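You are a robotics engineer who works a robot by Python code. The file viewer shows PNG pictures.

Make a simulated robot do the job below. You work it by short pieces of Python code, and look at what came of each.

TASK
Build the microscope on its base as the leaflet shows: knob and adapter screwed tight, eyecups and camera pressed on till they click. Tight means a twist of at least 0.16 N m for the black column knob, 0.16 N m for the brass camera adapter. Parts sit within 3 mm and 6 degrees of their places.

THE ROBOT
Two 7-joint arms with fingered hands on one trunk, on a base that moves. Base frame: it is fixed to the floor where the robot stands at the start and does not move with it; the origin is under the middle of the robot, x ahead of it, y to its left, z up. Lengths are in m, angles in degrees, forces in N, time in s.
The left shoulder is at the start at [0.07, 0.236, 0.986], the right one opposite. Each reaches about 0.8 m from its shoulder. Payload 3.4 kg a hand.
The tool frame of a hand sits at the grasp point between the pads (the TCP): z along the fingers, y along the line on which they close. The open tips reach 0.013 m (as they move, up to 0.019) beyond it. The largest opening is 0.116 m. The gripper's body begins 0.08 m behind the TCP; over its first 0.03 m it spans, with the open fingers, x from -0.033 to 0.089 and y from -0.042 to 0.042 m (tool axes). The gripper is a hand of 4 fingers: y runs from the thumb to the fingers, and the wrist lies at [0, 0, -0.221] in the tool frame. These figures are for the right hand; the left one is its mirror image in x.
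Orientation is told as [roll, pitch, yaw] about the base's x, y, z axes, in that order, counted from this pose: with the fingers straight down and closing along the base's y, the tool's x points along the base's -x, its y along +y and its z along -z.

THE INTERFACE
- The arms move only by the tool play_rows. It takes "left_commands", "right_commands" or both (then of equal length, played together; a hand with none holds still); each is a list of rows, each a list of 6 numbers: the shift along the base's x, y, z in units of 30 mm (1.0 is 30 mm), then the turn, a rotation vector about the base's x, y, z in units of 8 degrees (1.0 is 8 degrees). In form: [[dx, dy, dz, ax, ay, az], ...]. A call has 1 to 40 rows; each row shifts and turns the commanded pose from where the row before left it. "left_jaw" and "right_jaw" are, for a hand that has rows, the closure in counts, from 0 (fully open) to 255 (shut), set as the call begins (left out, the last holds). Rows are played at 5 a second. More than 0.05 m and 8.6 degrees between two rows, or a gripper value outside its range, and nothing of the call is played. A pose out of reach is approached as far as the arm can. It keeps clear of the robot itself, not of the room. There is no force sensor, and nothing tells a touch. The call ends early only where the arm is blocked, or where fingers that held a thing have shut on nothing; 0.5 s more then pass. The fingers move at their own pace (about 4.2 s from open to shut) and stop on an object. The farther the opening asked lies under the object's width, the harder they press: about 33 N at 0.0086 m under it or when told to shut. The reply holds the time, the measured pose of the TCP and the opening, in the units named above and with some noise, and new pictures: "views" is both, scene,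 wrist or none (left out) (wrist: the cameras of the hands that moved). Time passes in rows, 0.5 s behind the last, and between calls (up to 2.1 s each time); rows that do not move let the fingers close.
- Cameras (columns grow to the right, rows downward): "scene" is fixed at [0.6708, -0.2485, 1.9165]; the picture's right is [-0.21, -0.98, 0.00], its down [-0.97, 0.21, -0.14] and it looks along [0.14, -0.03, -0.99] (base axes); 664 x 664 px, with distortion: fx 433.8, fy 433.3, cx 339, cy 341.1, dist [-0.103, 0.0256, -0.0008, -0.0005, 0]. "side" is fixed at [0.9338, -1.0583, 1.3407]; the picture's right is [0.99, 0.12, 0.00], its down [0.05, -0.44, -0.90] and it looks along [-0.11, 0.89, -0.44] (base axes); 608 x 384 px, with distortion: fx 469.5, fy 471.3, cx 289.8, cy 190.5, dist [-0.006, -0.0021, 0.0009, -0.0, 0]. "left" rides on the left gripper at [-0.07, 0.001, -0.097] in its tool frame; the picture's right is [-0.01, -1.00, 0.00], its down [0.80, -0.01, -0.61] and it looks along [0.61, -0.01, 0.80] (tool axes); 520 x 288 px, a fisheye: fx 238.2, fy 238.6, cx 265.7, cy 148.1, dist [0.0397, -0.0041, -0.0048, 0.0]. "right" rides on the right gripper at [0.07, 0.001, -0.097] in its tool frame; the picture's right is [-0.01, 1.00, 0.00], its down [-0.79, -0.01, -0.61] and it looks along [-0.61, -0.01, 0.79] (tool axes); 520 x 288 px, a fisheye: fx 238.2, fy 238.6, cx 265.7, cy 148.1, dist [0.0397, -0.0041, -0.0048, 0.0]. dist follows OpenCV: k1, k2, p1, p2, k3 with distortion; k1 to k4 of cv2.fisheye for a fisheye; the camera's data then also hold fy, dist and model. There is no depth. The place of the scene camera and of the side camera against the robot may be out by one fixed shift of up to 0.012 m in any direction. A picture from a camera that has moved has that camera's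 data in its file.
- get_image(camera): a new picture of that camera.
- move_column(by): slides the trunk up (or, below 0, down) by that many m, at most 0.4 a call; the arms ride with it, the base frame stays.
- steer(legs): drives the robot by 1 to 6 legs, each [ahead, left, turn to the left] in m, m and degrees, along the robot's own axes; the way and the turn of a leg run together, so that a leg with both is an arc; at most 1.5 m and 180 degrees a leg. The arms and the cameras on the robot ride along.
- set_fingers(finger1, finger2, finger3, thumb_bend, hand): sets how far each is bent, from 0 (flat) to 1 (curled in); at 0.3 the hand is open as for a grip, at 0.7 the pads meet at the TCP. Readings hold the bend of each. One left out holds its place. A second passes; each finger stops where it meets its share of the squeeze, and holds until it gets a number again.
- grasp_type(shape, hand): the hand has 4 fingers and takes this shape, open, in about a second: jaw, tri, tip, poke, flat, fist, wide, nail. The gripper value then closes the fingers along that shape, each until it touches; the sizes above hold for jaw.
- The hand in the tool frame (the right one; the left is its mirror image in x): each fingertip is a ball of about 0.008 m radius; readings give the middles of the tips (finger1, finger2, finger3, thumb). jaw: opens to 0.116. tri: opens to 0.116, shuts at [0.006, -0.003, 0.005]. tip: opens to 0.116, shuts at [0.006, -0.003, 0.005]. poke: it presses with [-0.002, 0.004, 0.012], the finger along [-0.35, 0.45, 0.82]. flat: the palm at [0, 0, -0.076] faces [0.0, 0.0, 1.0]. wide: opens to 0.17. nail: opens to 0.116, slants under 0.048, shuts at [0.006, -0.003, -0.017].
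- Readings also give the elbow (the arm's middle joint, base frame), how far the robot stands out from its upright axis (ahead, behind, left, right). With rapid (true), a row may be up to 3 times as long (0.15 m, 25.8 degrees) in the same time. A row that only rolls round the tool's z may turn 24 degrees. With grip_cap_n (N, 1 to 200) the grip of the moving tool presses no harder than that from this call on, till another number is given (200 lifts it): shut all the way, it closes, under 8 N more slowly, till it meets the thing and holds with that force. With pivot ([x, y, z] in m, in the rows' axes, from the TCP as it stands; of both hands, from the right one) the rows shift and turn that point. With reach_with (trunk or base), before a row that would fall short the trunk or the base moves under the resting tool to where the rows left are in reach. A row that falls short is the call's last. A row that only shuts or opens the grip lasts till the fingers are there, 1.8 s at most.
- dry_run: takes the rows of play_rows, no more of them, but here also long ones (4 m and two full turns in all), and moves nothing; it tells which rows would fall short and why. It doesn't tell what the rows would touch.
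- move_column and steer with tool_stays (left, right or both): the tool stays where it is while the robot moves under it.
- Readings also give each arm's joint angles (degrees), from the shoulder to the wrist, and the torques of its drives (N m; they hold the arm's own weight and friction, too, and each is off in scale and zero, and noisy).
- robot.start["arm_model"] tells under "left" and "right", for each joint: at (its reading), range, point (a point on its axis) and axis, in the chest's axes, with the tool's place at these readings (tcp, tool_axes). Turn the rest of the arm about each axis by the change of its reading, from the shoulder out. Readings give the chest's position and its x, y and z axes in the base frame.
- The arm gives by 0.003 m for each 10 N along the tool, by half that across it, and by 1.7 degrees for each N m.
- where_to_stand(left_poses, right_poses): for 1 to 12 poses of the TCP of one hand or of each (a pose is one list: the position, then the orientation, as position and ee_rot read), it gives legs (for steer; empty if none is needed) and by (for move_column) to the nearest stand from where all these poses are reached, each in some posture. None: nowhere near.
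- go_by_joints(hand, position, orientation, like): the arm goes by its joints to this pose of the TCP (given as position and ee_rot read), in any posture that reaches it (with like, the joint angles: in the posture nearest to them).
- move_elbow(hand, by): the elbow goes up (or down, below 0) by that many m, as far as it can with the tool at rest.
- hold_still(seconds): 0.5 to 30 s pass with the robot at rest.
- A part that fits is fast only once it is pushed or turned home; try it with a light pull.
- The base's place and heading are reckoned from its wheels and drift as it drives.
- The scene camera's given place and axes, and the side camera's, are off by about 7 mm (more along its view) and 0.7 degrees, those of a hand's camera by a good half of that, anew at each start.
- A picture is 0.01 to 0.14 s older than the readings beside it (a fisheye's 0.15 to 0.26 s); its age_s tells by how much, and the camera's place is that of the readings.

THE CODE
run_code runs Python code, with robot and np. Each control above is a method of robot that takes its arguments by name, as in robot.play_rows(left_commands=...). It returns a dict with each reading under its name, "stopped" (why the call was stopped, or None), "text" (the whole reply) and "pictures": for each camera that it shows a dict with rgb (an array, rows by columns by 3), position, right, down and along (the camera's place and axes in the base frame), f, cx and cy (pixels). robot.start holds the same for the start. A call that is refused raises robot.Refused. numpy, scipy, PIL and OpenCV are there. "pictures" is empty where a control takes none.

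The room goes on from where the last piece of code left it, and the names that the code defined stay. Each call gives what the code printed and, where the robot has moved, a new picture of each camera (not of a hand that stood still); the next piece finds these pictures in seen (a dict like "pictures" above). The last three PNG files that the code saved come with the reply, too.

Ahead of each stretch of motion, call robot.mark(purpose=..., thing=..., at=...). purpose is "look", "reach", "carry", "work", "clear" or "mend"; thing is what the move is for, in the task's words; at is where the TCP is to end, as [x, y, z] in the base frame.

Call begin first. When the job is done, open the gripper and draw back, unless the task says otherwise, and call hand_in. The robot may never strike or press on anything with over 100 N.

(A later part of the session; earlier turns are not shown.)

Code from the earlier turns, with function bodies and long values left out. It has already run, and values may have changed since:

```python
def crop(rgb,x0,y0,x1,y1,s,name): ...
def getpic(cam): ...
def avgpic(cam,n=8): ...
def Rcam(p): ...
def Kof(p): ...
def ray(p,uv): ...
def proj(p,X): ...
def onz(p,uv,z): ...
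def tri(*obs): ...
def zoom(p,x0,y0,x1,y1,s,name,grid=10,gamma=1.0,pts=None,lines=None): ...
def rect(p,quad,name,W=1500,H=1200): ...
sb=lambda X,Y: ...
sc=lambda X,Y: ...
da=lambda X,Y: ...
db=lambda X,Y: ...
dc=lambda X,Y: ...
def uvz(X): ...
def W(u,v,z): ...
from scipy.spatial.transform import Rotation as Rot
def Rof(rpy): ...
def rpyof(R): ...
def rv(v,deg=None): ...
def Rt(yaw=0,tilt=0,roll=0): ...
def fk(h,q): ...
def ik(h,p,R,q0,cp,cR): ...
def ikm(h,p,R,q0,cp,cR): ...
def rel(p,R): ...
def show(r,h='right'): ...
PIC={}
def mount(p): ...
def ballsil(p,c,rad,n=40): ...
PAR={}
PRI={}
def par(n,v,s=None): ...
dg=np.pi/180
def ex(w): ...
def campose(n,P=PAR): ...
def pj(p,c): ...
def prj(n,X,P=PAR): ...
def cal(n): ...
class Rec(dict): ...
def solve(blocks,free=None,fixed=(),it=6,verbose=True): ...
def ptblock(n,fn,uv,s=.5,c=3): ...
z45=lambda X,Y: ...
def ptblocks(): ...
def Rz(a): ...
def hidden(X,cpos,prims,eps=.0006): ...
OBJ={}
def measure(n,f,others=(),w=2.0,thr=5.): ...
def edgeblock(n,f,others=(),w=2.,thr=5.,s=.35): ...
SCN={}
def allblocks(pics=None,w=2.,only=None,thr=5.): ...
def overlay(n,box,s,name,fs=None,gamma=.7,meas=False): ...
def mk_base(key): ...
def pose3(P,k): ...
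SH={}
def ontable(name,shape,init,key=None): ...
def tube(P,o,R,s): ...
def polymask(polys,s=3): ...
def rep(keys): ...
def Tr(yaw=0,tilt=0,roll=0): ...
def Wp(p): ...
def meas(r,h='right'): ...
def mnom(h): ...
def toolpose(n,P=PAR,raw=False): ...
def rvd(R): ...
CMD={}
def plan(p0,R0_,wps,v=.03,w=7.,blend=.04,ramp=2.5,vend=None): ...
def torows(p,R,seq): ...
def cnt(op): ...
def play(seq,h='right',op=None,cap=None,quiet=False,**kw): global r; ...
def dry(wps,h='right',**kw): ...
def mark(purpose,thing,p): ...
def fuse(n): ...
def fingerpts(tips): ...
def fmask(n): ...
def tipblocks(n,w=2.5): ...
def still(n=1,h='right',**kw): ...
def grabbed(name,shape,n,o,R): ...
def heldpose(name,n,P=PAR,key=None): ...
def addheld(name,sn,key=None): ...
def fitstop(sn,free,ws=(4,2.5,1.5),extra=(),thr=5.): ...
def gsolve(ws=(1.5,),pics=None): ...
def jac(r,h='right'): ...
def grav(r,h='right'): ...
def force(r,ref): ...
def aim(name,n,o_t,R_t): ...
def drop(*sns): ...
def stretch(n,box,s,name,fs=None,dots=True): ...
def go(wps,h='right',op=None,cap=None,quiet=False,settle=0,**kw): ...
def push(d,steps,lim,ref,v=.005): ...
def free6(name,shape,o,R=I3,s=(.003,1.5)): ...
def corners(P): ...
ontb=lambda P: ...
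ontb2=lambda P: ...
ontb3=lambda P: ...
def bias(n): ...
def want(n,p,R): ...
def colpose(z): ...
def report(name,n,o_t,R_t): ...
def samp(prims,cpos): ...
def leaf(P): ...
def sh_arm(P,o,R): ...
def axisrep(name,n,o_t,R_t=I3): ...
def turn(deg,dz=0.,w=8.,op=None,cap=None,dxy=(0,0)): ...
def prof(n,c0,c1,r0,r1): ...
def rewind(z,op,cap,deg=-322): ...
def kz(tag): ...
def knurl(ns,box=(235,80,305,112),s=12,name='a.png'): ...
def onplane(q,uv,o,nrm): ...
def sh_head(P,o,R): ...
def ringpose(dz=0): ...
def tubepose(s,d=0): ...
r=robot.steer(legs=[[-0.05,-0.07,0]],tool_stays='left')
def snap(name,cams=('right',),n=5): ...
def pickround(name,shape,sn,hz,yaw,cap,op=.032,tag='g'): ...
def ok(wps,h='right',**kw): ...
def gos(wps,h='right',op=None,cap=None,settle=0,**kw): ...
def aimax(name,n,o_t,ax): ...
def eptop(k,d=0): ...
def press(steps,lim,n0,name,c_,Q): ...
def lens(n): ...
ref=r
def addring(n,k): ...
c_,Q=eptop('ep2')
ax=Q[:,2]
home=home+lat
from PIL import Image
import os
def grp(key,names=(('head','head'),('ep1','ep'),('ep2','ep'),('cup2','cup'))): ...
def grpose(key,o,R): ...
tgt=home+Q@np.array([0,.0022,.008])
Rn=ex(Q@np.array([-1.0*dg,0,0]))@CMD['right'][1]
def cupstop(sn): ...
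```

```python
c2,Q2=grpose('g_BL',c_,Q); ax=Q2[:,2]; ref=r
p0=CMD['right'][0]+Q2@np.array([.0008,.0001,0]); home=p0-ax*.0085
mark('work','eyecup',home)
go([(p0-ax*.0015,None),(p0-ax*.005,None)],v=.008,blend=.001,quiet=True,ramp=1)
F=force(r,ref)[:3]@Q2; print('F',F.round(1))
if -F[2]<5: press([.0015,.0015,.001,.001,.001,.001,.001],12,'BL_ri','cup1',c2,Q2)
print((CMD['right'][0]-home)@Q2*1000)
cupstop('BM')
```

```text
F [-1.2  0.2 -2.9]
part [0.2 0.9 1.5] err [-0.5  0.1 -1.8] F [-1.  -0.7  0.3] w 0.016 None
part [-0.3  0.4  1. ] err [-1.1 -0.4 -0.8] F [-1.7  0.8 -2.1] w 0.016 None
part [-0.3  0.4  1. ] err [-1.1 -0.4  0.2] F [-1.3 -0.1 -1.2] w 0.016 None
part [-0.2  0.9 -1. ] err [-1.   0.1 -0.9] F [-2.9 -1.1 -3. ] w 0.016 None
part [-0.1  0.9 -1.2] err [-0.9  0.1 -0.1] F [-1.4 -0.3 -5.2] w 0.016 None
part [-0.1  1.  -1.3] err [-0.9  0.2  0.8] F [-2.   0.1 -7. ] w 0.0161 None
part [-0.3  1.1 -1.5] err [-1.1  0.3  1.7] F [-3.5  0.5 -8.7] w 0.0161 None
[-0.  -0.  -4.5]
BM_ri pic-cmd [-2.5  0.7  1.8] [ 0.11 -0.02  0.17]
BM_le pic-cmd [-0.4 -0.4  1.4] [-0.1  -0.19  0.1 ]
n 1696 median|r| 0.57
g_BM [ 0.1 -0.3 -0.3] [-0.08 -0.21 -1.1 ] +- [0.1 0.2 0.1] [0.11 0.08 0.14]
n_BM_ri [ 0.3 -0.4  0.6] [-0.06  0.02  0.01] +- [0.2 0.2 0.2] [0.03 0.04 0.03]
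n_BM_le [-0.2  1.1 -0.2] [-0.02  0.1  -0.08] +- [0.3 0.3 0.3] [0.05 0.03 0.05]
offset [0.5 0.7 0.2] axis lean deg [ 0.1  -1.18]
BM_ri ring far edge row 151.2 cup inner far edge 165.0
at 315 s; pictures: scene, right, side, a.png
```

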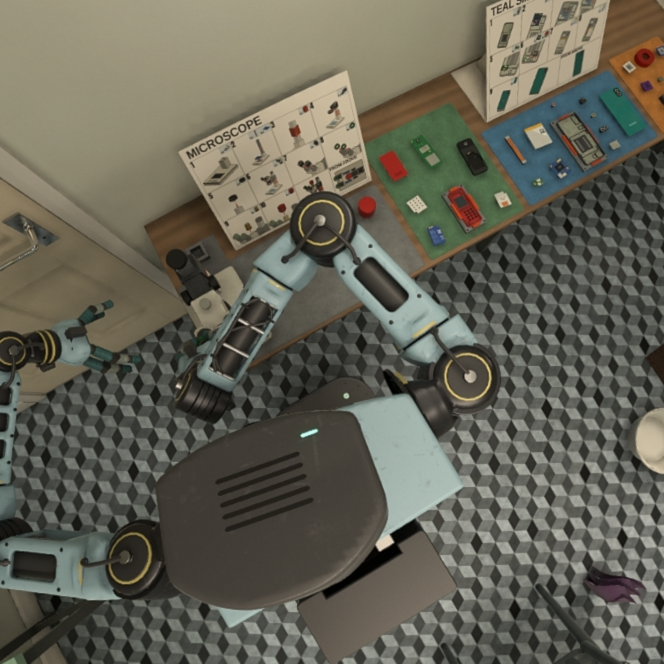

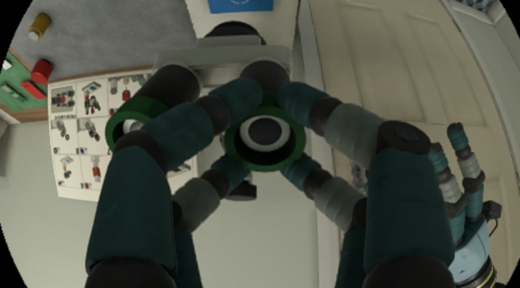

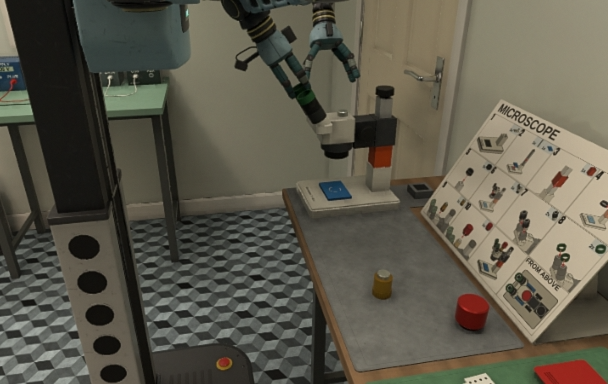

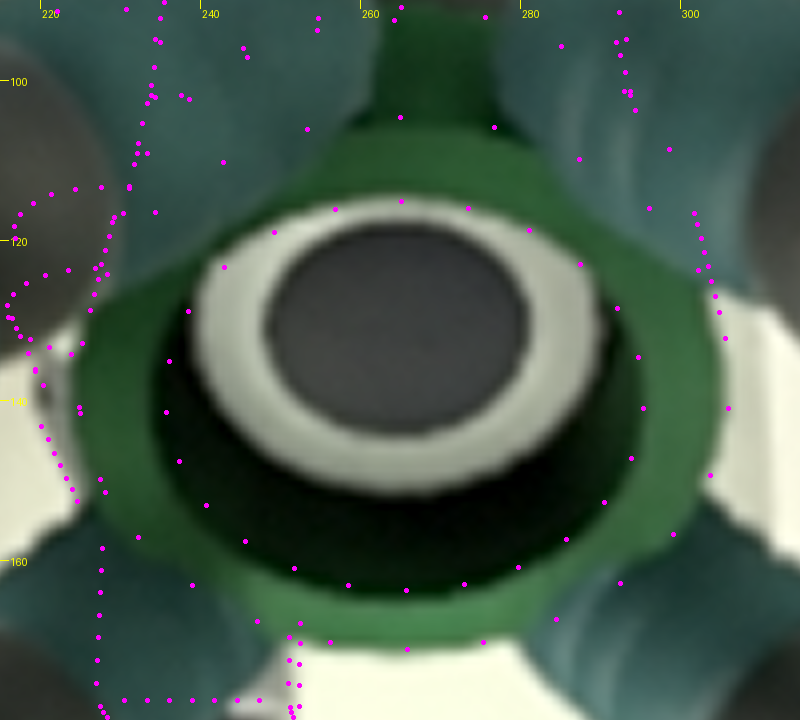

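```python
press([.0015,.001],13,'BL_ri','cup1',c2,Q2)
go([(home+ax*.0035,None)],v=.01,settle=2,quiet=True,ramp=1)
print('F',(force(r,ref)[:3]@Q2).round(1))
snap('BN',('right','left')); lens('BN_ri')
stretch('BN_ri',(215,60,315,180),6,'a.png',dots=False)
x,y=prj('BK_le',np.array([c_]))[0].astype(int)
stretch('BN_le',(x-30,y-60,x+70,y+40),8,'b.png',dots=False)
```

```text
part [-0.1  1.  -0.7] err [-0.9  0.2  3.9] F [ -4.   -1.  -12.7] w 0.0164 None
part [ 0.   1.3 -1.1] err [-0.7  0.5  4.6] F [ -4.    0.2 -15.2] w 0.0164 None
F [-2.6  0.9  2.1]
BN_ri pic-cmd [ 0.5  0.4 -0.9] [ 0.15 -0.02  0.15]
BN_le pic-cmd [0.4 0.9 1.4] [-0.05 -0.1   0.01]
BN_ri ring far edge row 150.5 cup inner far edge 164.6
at 316 s; pictures: scene, right, side, a.png, b.png
```

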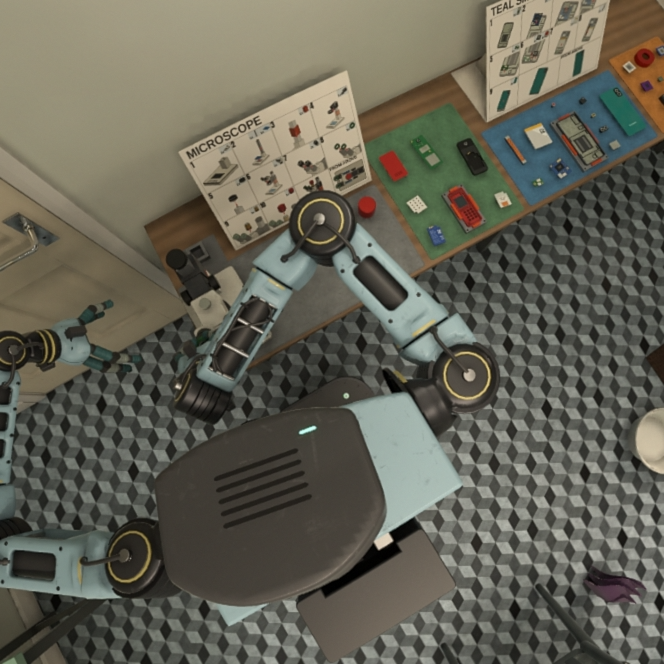

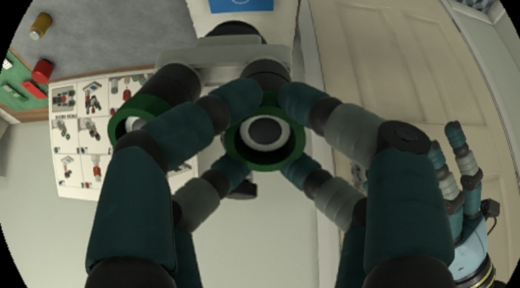

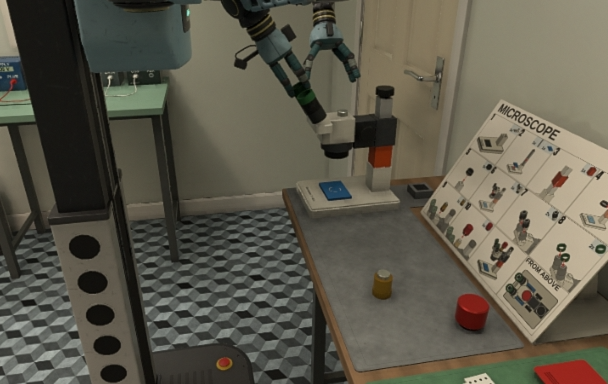

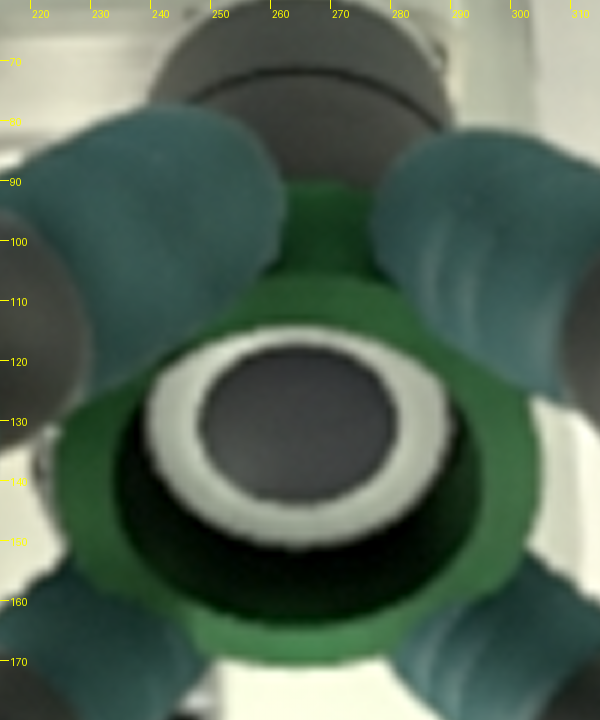

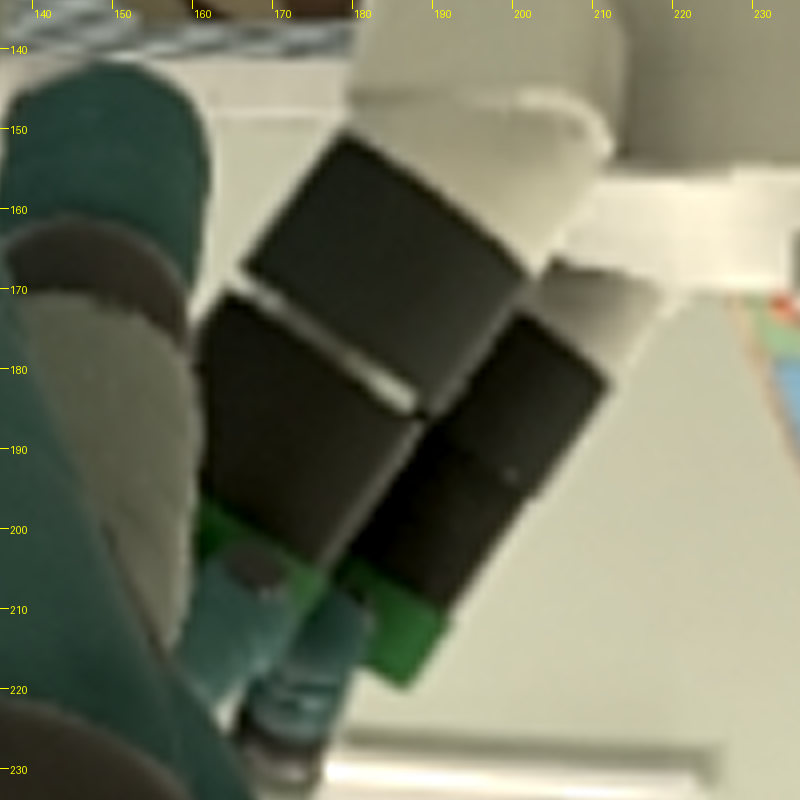

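```python
go([(home-ax*.003,None)],v=.01,quiet=True,ramp=1); print('F',(force(r,ref)[:3]@Q2).round(1))
pa=np.r_[PAR['adp'][:2],PAR['zt'][0]+.031+.048]
mark('clear','eyecup',home+ax*.055)
play([(home-ax*.001,CMD['right'][1])],op=.036,quiet=True); print(r['right_width'])
print(PIC['AW_ri']['cmd'], PIC['BH_ri']['cmd'], r['right_joint angles'])
W=[(home+ax*.055,None,.06),([.06,-.27,1.12],Tr(15,5)),(pa+[0,0,.05],Tr(45)),(pa,None,.06)]
dry(W)
print(PAR['adp_d'],PAR['cam_d'])
```

```text
F [-3.7  0.1 -4.6]
0.0344
(array([ 0.0322, -0.4432,  0.8889]), array([[-1., -0.,  0.],
       [-0.,  1.,  0.],
       [ 0.,  0., -1.]])) (array([ 0.0455, -0.5462,  0.8614]), array([[-1., -0.,  0.],
       [-0.,  1.,  0.],
       [ 0.,  0., -1.]])) [90.5, -3.2, -101.4, 112.9, 57.7, -93.9, 27.8]
every row is in reach
right fingertips at the last pose, as now bent (base frame): [[0.982, -0.386, 0.875], [0.999, -0.353, 0.875], [1.044, -0.375, 0.875], [1.027, -0.41, 0.875]]
[0.0161 0.0108 0.0366 0.0435] [0.0235 0.0092 0.0411 0.018 ]
at 318 s; pictures: scene, right, side
```

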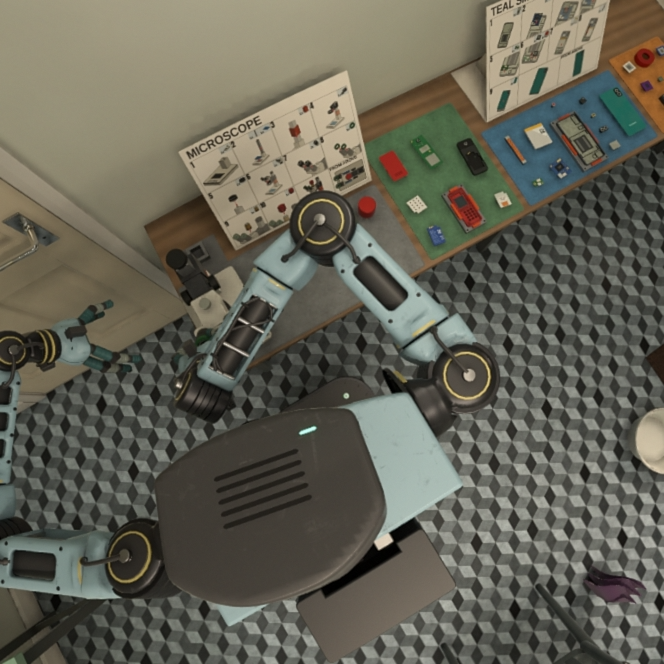

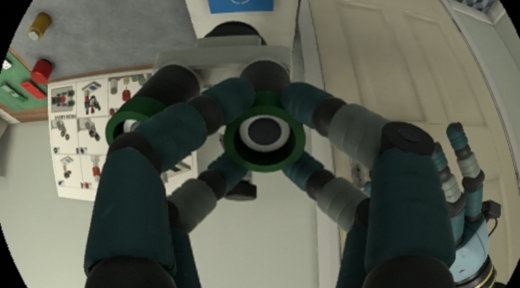

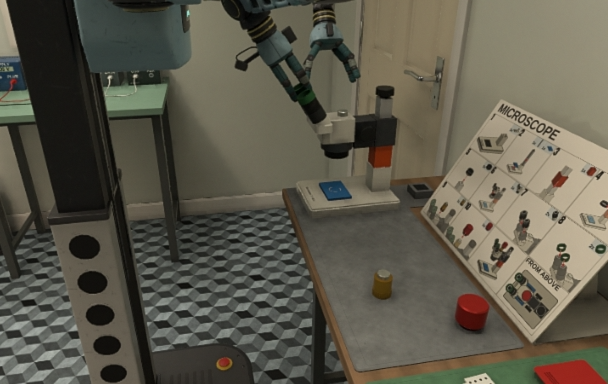

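```python
def regroup(key):
    new={}
    for nm in ('head','ep1','ep2','cup2','cup1','adpB','camB'):
        if 'w_'+nm in PAR:
            w=PAR['w_'+nm]; o,R=grpose(key,w[:3],ex(w[3:])); new[nm]=np.r_[o,Rot.from_matrix(R).as_rotvec()]
    for nm,w in new.items(): PAR['w_'+nm]=w; PRI['w_'+nm]=(w.copy(),PRI['w_'+nm][1])
drop('BI','BJ','BK','BL','BM','BN','BD','BH','BC','AZ','AW','AV','AU','AS')
regroup('g_BM'); free6('cup1','cup',*eptop('ep2'))
seq=plan(*CMD['right'],W,blend=.025); k=next(i for i,s in enumerate(seq) if (s[0]-home)@ax>.04)
print(len(seq),k)
go([(home+ax*.05,None)],v=.02,quiet=True)
mark('reach','brass camera adapter',pa)
gos([([.06,-.27,1.12],Tr(15,5)),(pa+[0,0,.05],Tr(45)),(pa,None,.015)],op=.03,settle=2)
snap('CA',('right','left','side','scene'))
fitstop('CA',['adp'])
x,y=prj('CA_ri',np.array([np.r_[PAR['adp'][:2],.83]]))[0].astype(int)
stretch('CA_ri',(x-60,y-55,x+60,y+55),7,'a.png')
stretch('CA_le',(140,90,300,240),6,'b.png')
```

```text
20 1
t 324.3 n 23 stop None cmd [ 0.0892 -0.462   0.882 ] err [-0.3 -0.6 -2.5] [0.3 0.  0.2] w 0.029
   q [66.8, 62.1, -102.2, 98.5, 72.7, -59.7, -93.8] tau [10.19, 2.53, 5.4, 1.57, -0.06, -0.1, 0.04] cz 1.328
CA_ri pic-cmd [-0.9 -0.9 -2.1] [0.33 0.07 0.2 ]
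CA_le pic-cmd [-0.7 -0.8  0.6] [-0.02 -0.08 -0.03]
n 2028 median|r| 0.75
adp [  89.  -462.6]
n_CA_ri [ 0.3  0.1 -0.5] [ 0.01 -0.01 -0.02] +- [0.3 0.3 0.3] [0.05 0.08 0.06]
n_CA_le [0.2 0.7 0.4] [-0.06 -0.05  0.01] +- [0.3 0.2 0.3] [0.05 0.03 0.05]
at 324 s; pictures: scene, right, side, a.png, b.png
```

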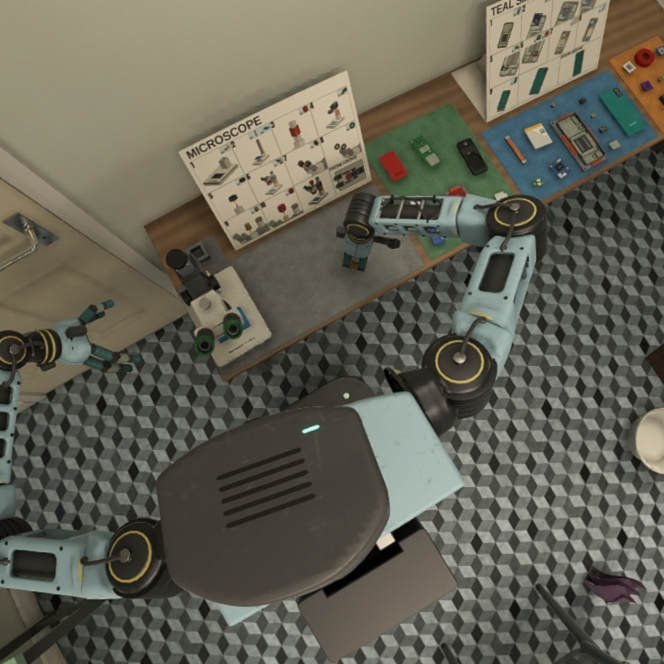

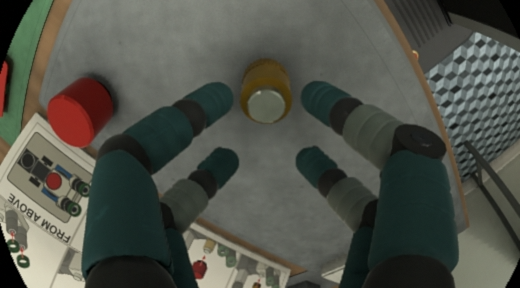

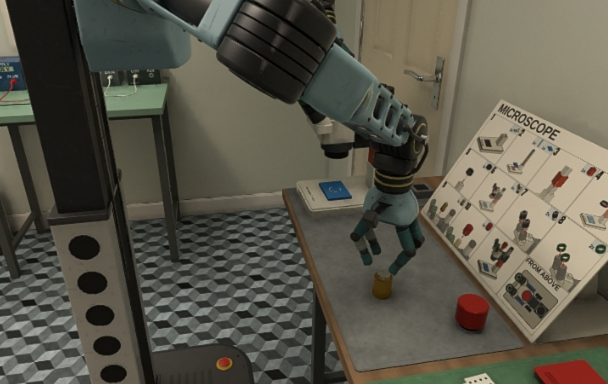

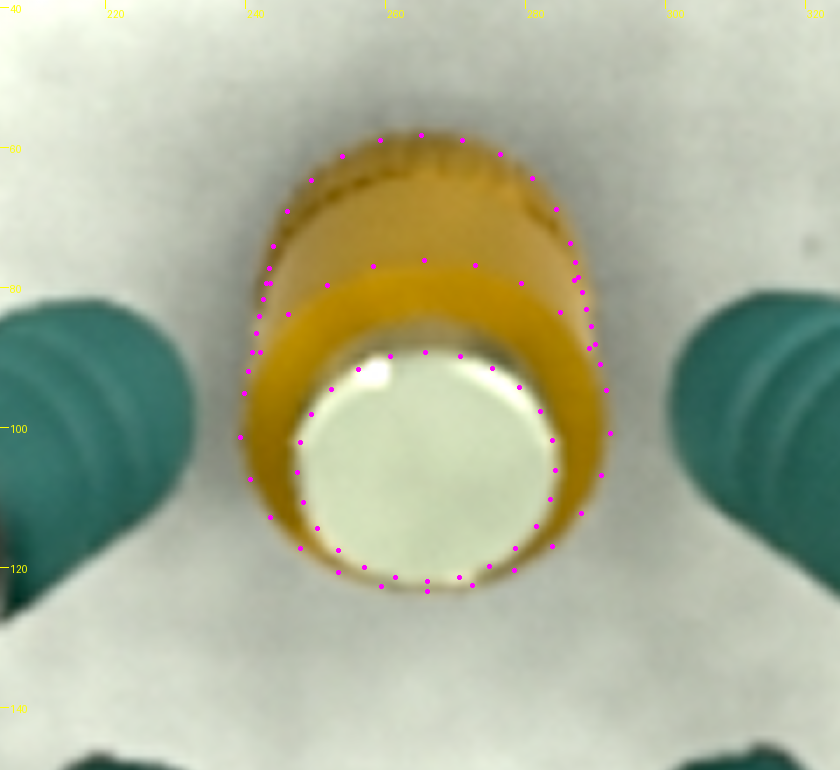

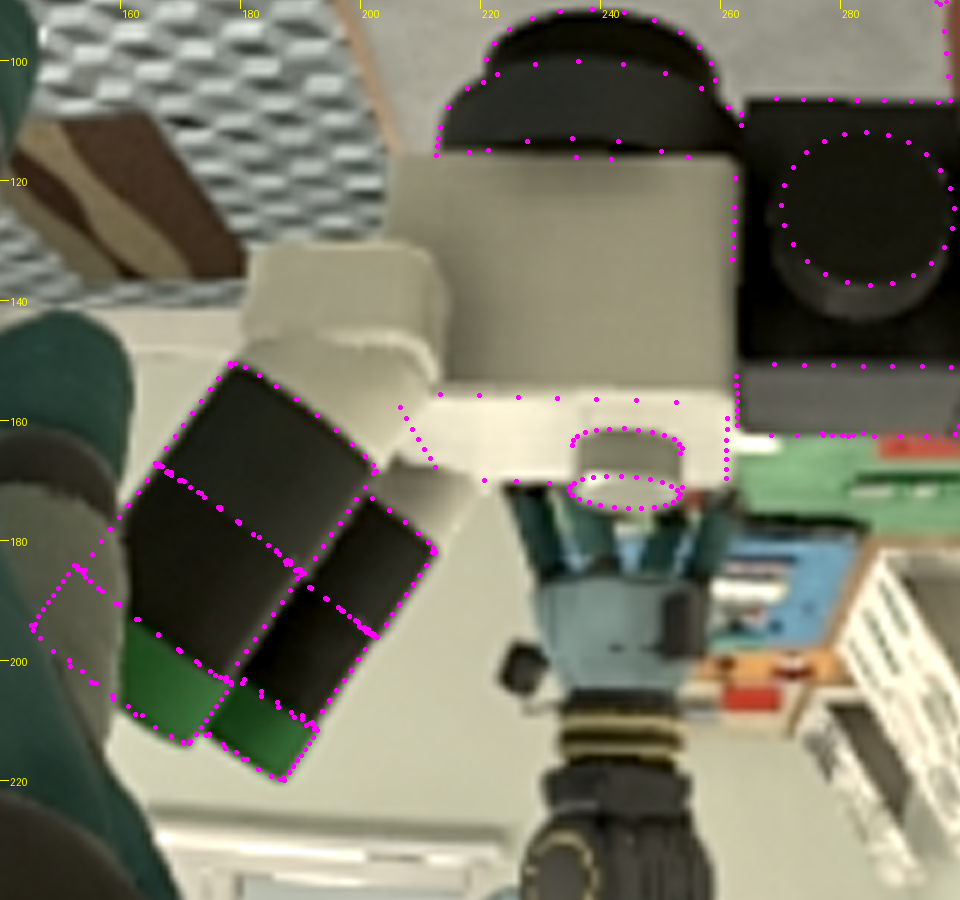

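```python
fitstop('CA',['adp','cam'],ws=(2.5,1.5))
mark('reach','brass camera adapter',np.r_[PAR['adp'][:2],PAR['zt'][0]+.031])
pickround('adp','adp','CA',.031,45,12,op=.03)
stretch('CAg_ri',(205,75,325,195),7,'a.png',dots=False)
x,y=prj('CA_ri',np.array([np.r_[PAR['cam'][:2],.83]]))[0].astype(int)
stretch('CA_ri',(x-60,y-55,x+60,y+55),7,'b.png')
```

```text
n 2030 median|r| 0.75
adp [  89.  -462.6]
cam [ 199.3 -564.8]
n_CA_ri [ 0.3 -0.  -0.4] [ 0.01 -0.   -0.02] +- [0.3 0.3 0.3] [0.06 0.08 0.06]
n_CA_le [0.2 0.7 0.4] [-0.06 -0.05  0.01] +- [0.3 0.2 0.3] [0.05 0.03 0.05]
t 327.7 n 1 stop None cmd [ 0.0896 -0.4617  0.8365] err [-0.2 -1.3 -2.1] [ 0.1 -0.  -0.2] w 0.0045
   q [63.9, 56.5, -105.5, 90.9, 71.4, -54.0, -92.9] tau [10.39, 3.25, 5.04, 1.31, -0.03, -0.04, 0.02] cz 1.327
[[0.0189, 0.008, 0.0036], [-0.0196, 0.012, 0.0037], [-0.0191, -0.0125, 0.004], [0.02, -0.0045, 0.0027]] [-0.81 -0.39  2.78  0.1  -0.06 -0.  ]
CAg_ri pic-cmd [-0.3 -0.7 -2.3] [ 0.1   0.05 -0.23]
n 46 median|r| 0.45
n_CAg_ri [ 0.7 -0.1 -0. ] [0.01 0.01 0.01] +- [0.4 0.3 0.4] [0.09 0.09 0.09]
[ 0.7599  0.7422 31.168   0.      0.      0.    ]
at 328 s; pictures: scene, right, side, a.png, b.png
```

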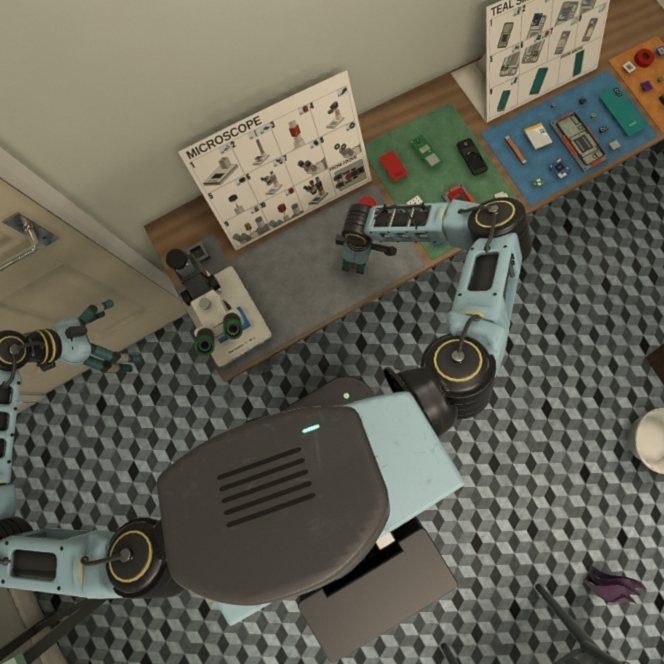

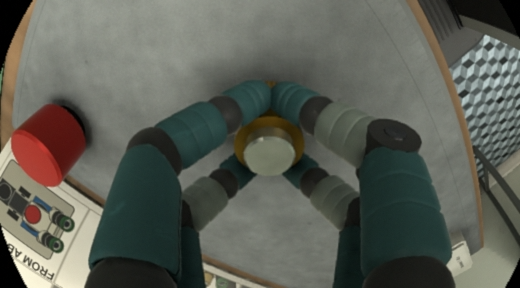

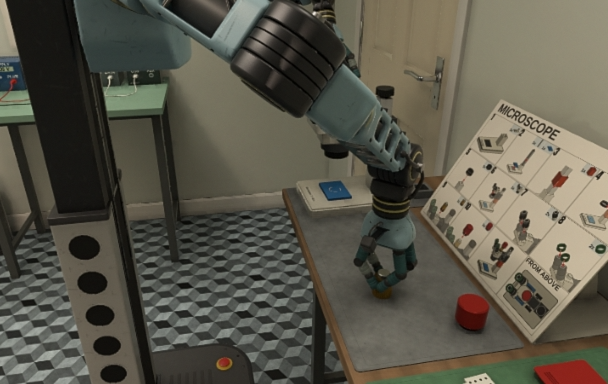

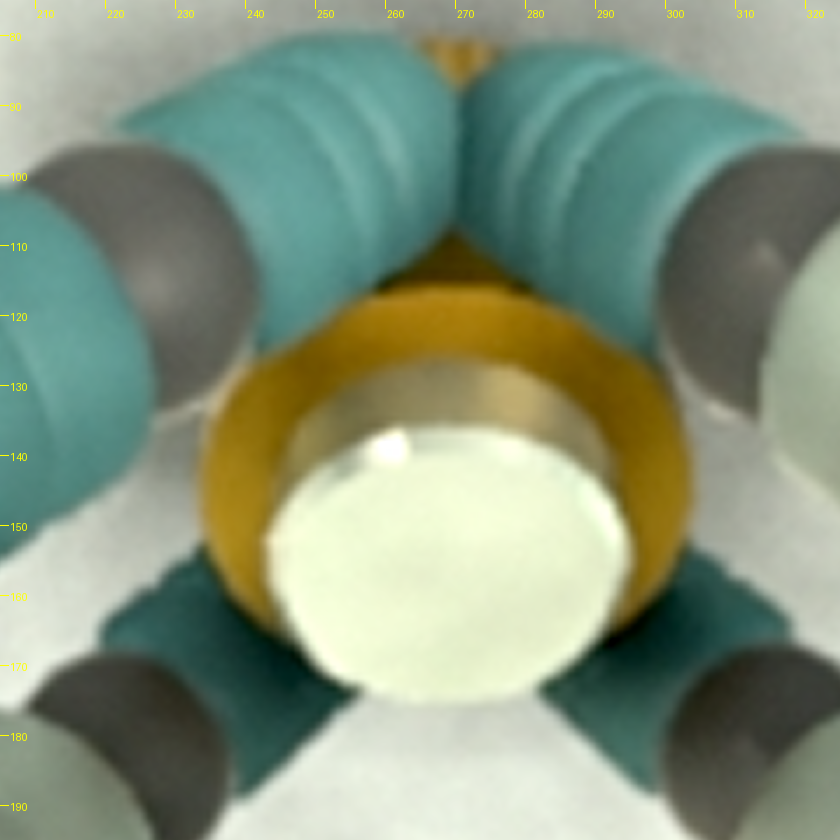

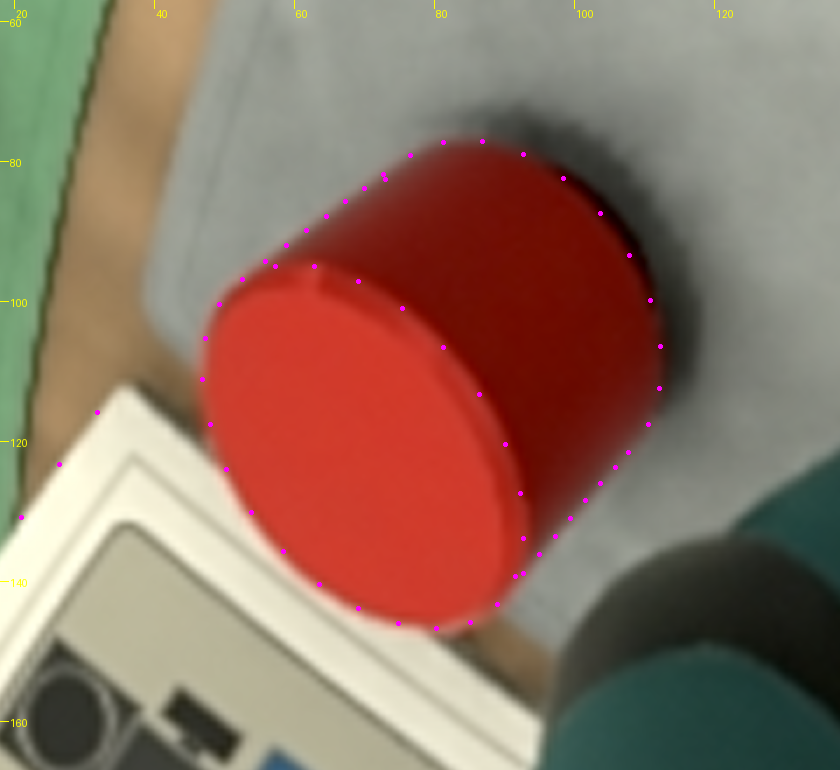

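```python
def portpose(d=0,key=None):
    w=PAR['w_head']; R=ex(w[3:]); o=w[:3]+R@np.array([PAR['head_d'][5],0,PAR['head_d'][7]+d])
    return (o,R) if key is None else grpose(key,o,R)
PAR['h_adp'][:2]=[-.0012,.001]
pt,Rp=portpose(); print(pt,rvd(Rp))
Rg=ex(np.array([0,-.6*dg,0]))@Tr(130)
ph=pt+[0,0,.008+.002]-Rg@PAR['h_adp'][:3]
mark('carry','brass camera adapter',ph)
p=CMD['right'][0]
gos([(p+[0,0,.09],None,.02),([.115,-.25,1.11],Tr(105)),(np.r_[ph[:2],1.11],Rg),(ph,None,.012)],settle=3,cap=14)
ref=r
snap('CB',('right','left','side','scene'))
addheld('adp','CB'); fitstop('CB',['h_adp']); axisrep('adp','CB_ri',pt,Rp); print(r['right_fingertips'])
stretch('CB_ri',(195,40,335,190),6,'a.png')
stretch('CB_le',(205,145,285,235),10,'b.png')
x,y=prj('CB_si',np.array([pt]))[0].astype(int)
stretch('CB_si',(x-30,y-40,x+30,y+20),12,'c.png')
```

```text
[ 0.1235 -0.0986  1.0259] [ 0.0208 -1.0567 -1.6804]
t 334.0 n 27 stop None cmd [ 0.1247 -0.0989  1.0671] err [ 0.1  0.1 -3.3] [-0.3  0.3 -0.1] w 0.0043
   q [87.4, 5.4, -93.6, 81.4, 87.6, -85.7, -144.7] tau [14.18, 0.31, 6.45, 0.61, -0.04, -0.02, 0.06] cz 1.3252
CB_ri pic-cmd [-0.3 -0.4 -3.1] [-0.24  0.38 -0.06]
CB_le pic-cmd [0.1 0.6 0.5] [-0.12 -0.12  0.01]
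n 2166 median|r| 0.71
h_adp [-0.6  0.8 31.2] [-0.74  1.33  0.  ] +- [0.3 0.4 0.2] [0.49 0.4  0.05]
n_CB_ri [1.2 0.1 0.7] [ 0.2  -0.04  0.02] +- [0.2 0.2 0.1] [0.05 0.06 0.05]
n_CB_le [-0.3  0.5  0.1] [-0.06  0.01 -0.05] +- [0.3 0.2 0.3] [0.05 0.03 0.05]
offset [ 1.4 -0.4  7.6] axis lean deg [0.69 1.55]
[[0.0189, 0.008, 0.0036], [-0.0189, 0.0108, 0.0036], [-0.0191, -0.0125, 0.004], [0.0204, -0.0041, 0.0029]]
at 334 s; pictures: scene, right, side, a.png, b.png, c.png
```

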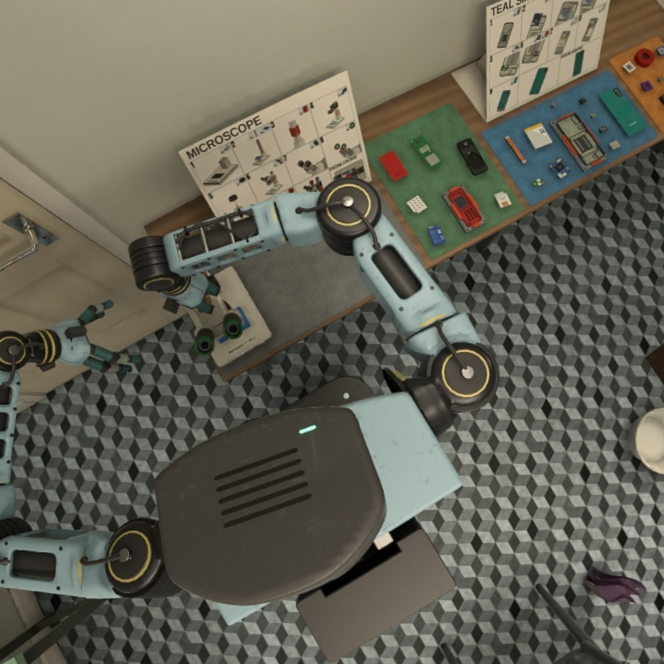

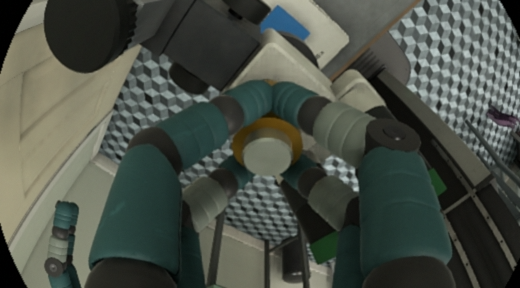

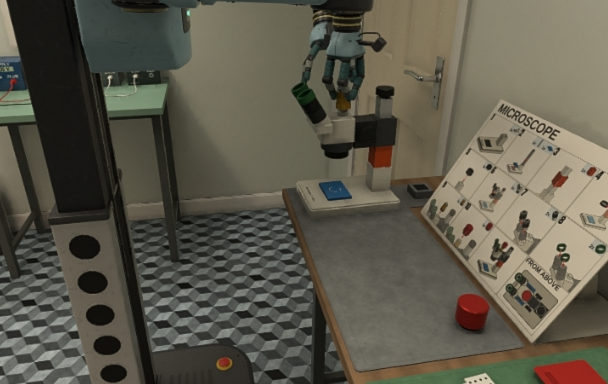

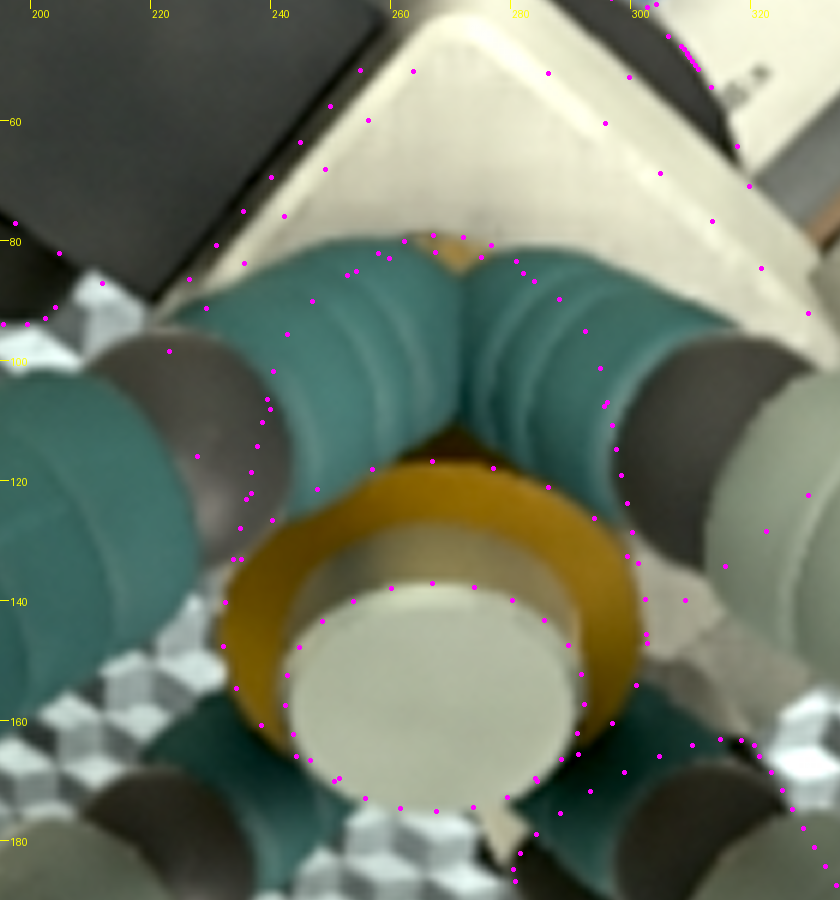

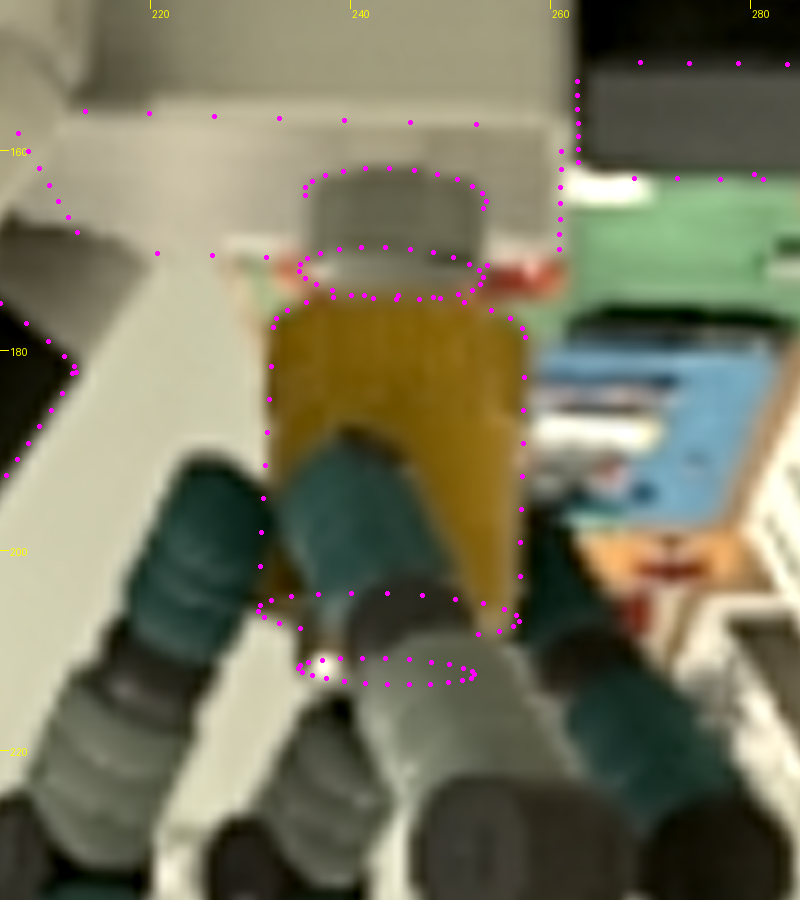

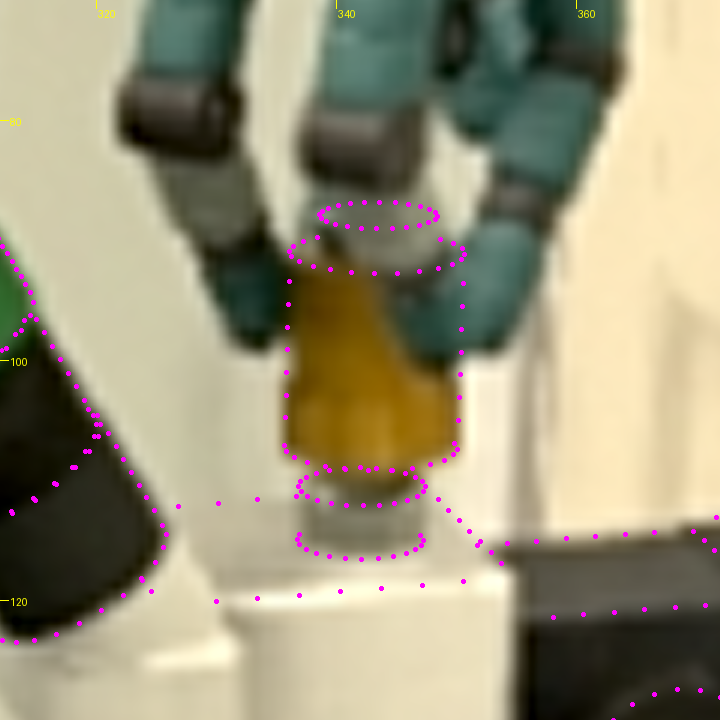

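```python
o,R=heldpose('adp','CB_ri')
pc,Rc=aim('adp','CB_ri',pt+[.0002,0,0],ex(np.array([.3*dg,-.4*dg,0]))@ex(CMD['right'][1][:,2]*-15*dg)@R)
print(pc,rvd(Rc@Tr(145).T)); axp=Rp[:,2]
mark('carry','brass camera adapter',pc-axp*.004)
go([(pc+axp*.003,Rc),(pc,None,.002)],v=.004,w=5,blend=.001,quiet=True,ramp=1.2); print(force(r,ref))
press([.001]*8,4.5,'CB_ri','adp',pt,Rp)
snap('CC',('right','left','side'))
addheld('adp','CC'); fitstop('CC',['h_adp']); axisrep('adp','CC_ri',pt,Rp); print(r['right_fingertips'],r['right_joint angles'])
stretch('CC_le',(205,145,285,235),10,'b.png')
```

```text
[ 0.1234 -0.0984  1.0595] [ 0.3    -1.     -0.0016]
[ 0.12  0.12 -2.31 -0.02  0.07  0.02]
part [-0.5 -0.1 -0. ] err [-1.1 -0.1 -2. ] F [-0.1  0.5 -1.6] w 0.0043 None
part [ 0.4 -0.4 -1.2] err [-0.3 -0.4 -2.2] F [-1.   0.6 -2.1] w 0.0044 None
part [-0.5 -0.5 -1.5] err [-1.2 -0.6 -1.5] F [ 0.2 -0.6 -1.8] w 0.0044 None
part [ 0.2 -0.5 -4.6] err [-0.5 -0.5 -3.6] F [-1.2 -0.  -1.8] w 0.0044 None
part [ 1.6 -0.  -3.7] err [ 0.9 -0.  -1.6] F [-1.5  0.1 -2.2] w 0.0044 None
part [ 0.4 -0.  -5.8] err [-0.3 -0.  -2.8] F [-1.9  0.3 -2. ] w 0.0043 None
part [ 0.4 -0.  -6. ] err [-0.3 -0.  -2. ] F [-1.4  0.6 -2.5] w 0.0043 None
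part [ 0.7  0.1 -4.5] err [ 0.2 -0.   0.5] F [-1.  -0.7 -2.8] w 0.0043 None
CC_ri pic-cmd [ 0.5  0.2 -0.5] [-0.18  0.3  -0.26]
CC_le pic-cmd [0.3 0.7 0.4] [-0.12 -0.12  0.01]
n 1600 median|r| 0.73
h_adp [-0.7 -0.4 31.4] [0.63 1.42 0.  ] +- [0.4 0.5 0.2] [0.65 0.46 0.05]
n_CC_ri [-0.3 -0.8 -0.4] [0.   0.02 0.12] +- [0.2 0.1 0.1] [0.05 0.06 0.05]
n_CC_le [ 0.3 -0.6  0.1] [-0.    0.13 -0.02] +- [0.3 0.2 0.3] [0.06 0.03 0.05]
offset [ 0.   0.3 -6.7] axis lean deg [-0.94  0.21]
[[0.0189, 0.008, 0.0036], [-0.0189, 0.0108, 0.0036], [-0.0191, -0.0125, 0.004], [0.0204, -0.0041, 0.0029]] [86.4, 5.5, -95.2, 81.9, 86.4, -83.6, -158.9]
at 339 s; pictures: scene, right, side, b.png
```

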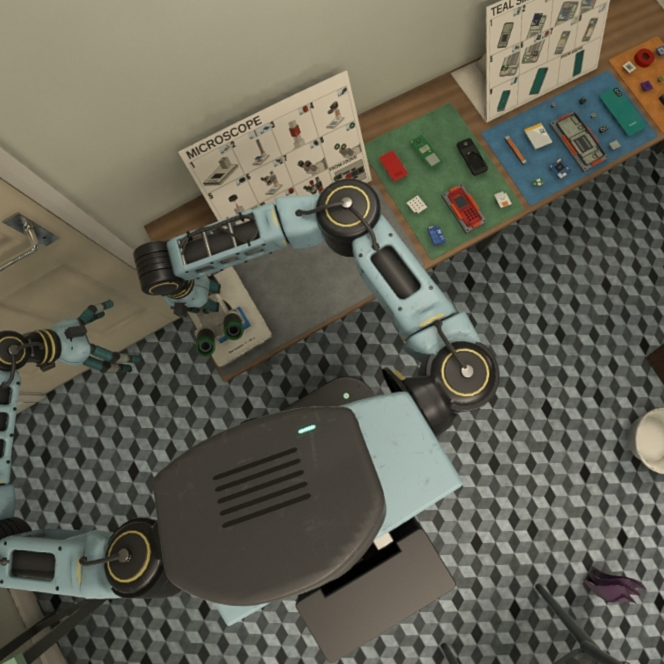

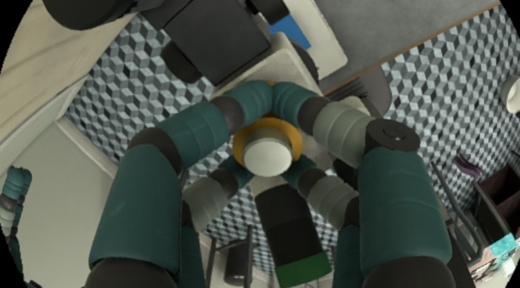

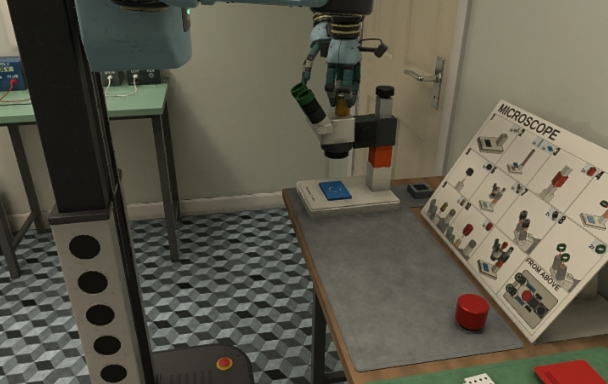

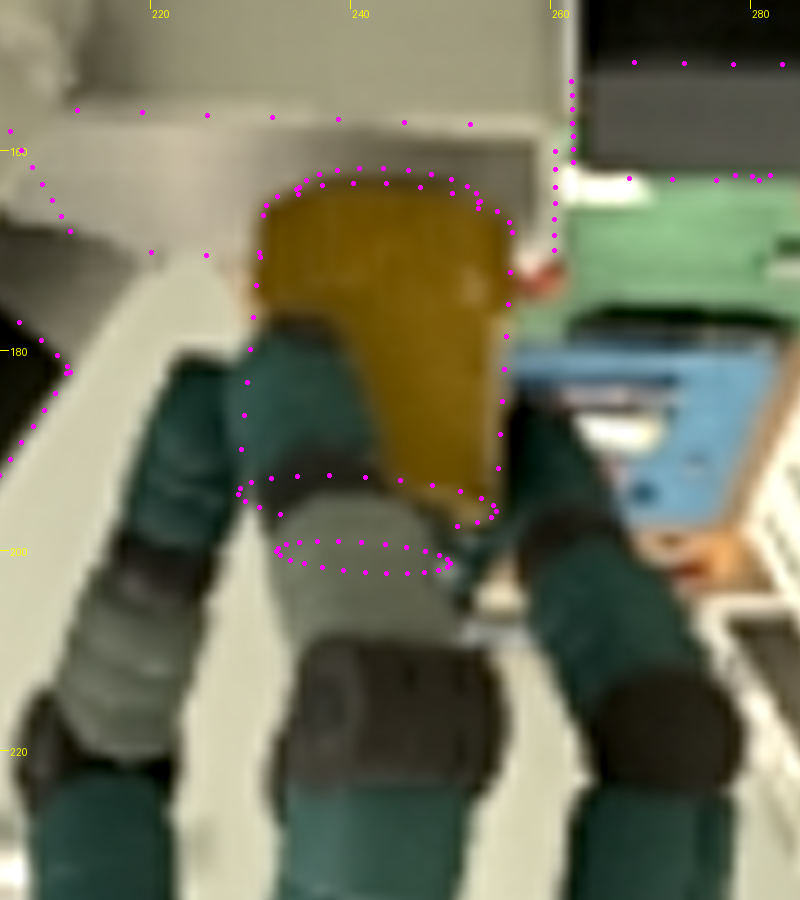

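```python
from scipy.optimize import least_squares
GN=(('head','head'),('ep1','ep'),('ep2','ep'),('cup2','cup'),('cup1','cup'))
def headstop(sn,held=None,free=(),init=None,dosnap=True,ws=(4,2.5,1.5)):
    if dosnap: snap(sn,('right','left','side','scene'))
    key='g_'+sn; par(key,np.zeros(6),[.001,.001,.0007,1.2*dg,1.2*dg,5*dg])
    if init is not None: PAR[key][:]=init
    for c in('ri','le','si','sc'):
        if sn+'_'+c in PIC: SCN[sn+'_'+c]=[v for k,v in OBJ.items() if k not in [g[0] for g in GN]+['adp']]+grp(key,GN)
    if held: addheld(held,sn)
    fitstop(sn,[key]+list(free),ws=ws)
    w=PAR['w_head']; print('head rot',rvd(grpose(key,w[:3],ex(w[3:]))[1]).round(2))
    if held=='adp': axisrep('adp',sn+'_ri',*portpose(0,key))
drop('CA','CB')
headstop('CC','adp',['h_adp'],dosnap=False)
def tri2(obs,x0): 
    s=least_squares(lambda X:np.concatenate([prj(n,X[None])[0]-np.array(p) for n,p in obs]),x0); return s.x,s.fun.round(1)
print(tri2([('BK_le',(182,131)),('BK_ri',(290,45))],[.06,-.05,1.]))
for px in [(181,131),(211,131),(180,146),(212,147)]:
    s=least_squares(lambda X:prj('CA_le',np.array([[X[0],-.045,X[1]]]))[0]-px,[.06,1.]); print(px,s.x)
for vv in(-.042,-.045,-.048): print(vv,prj('BK_ri',np.array([[.06,vv,.995],[.06,vv,1.01]])))
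print(CMD['left'], r['left_joint angles'], r['left_width'])
dry([([.075,-.02,.99],Tr(90,-50))],'left')
stretch('CC_le',(140,90,300,240),6,'b.png')
```

```text
n 1609 median|r| 0.59
g_CC [0.3 0.5 0.7] [ 0.4  -0.7  -0.57] +- [0.2 0.2 0.1] [0.12 0.09 0.12]
h_adp [-0.8 -0.4 31.6] [ 0.71  1.45 -0.  ] +- [0.4 0.5 0.2] [0.66 0.47 0.05]
n_CC_ri [-0.5 -1.  -0.1] [0.02 0.06 0.01] +- [0.2 0.2 0.1] [0.06 0.07 0.07]
n_CC_le [0.  0.1 0.3] [-0.02  0.08 -0.05] +- [0.3 0.3 0.3] [0.06 0.03 0.05]
head rot [ 0.42 -1.75 -2.25]
offset [ 0.2  0.4 -7.4] axis lean deg [-0.28  0.55]
(array([ 0.0525, -0.0452,  0.9932]), array([-0.2, -0.2, -0.1,  0.1]))
(181, 131) [0.0526 0.9936]
(211, 131) [0.089 0.994]
(180, 146) [0.0543 1.0125]
(212, 147) [0.0921 1.0137]
-0.042 [[293.5766  53.607 ]
 [295.3478  68.5693]]
-0.045 [[289.6828  53.599 ]
 [291.2809  68.5739]]
-0.048 [[285.7769  53.6055]
 [287.2     68.592 ]]
[array([0.1485, 0.0855, 1.0595]), array([[-0.0106, -0.9999, -0.0113],
       [-0.8668,  0.0148, -0.4984],
       [ 0.4985,  0.0045, -0.8669]])] [65.4, 67.5, -72.7, 98.9, -73.1, 71.7, 25.2] 0.116
every row is in reach
left fingertips at the last pose, as now bent (base frame): [[0.795, 0.021, 0.973], [0.803, -0.002, 1.002], [0.928, 0.04, 1.002], [0.92, 0.063, 0.973]]
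at 339 s; pictures: scene, side, b.png
```

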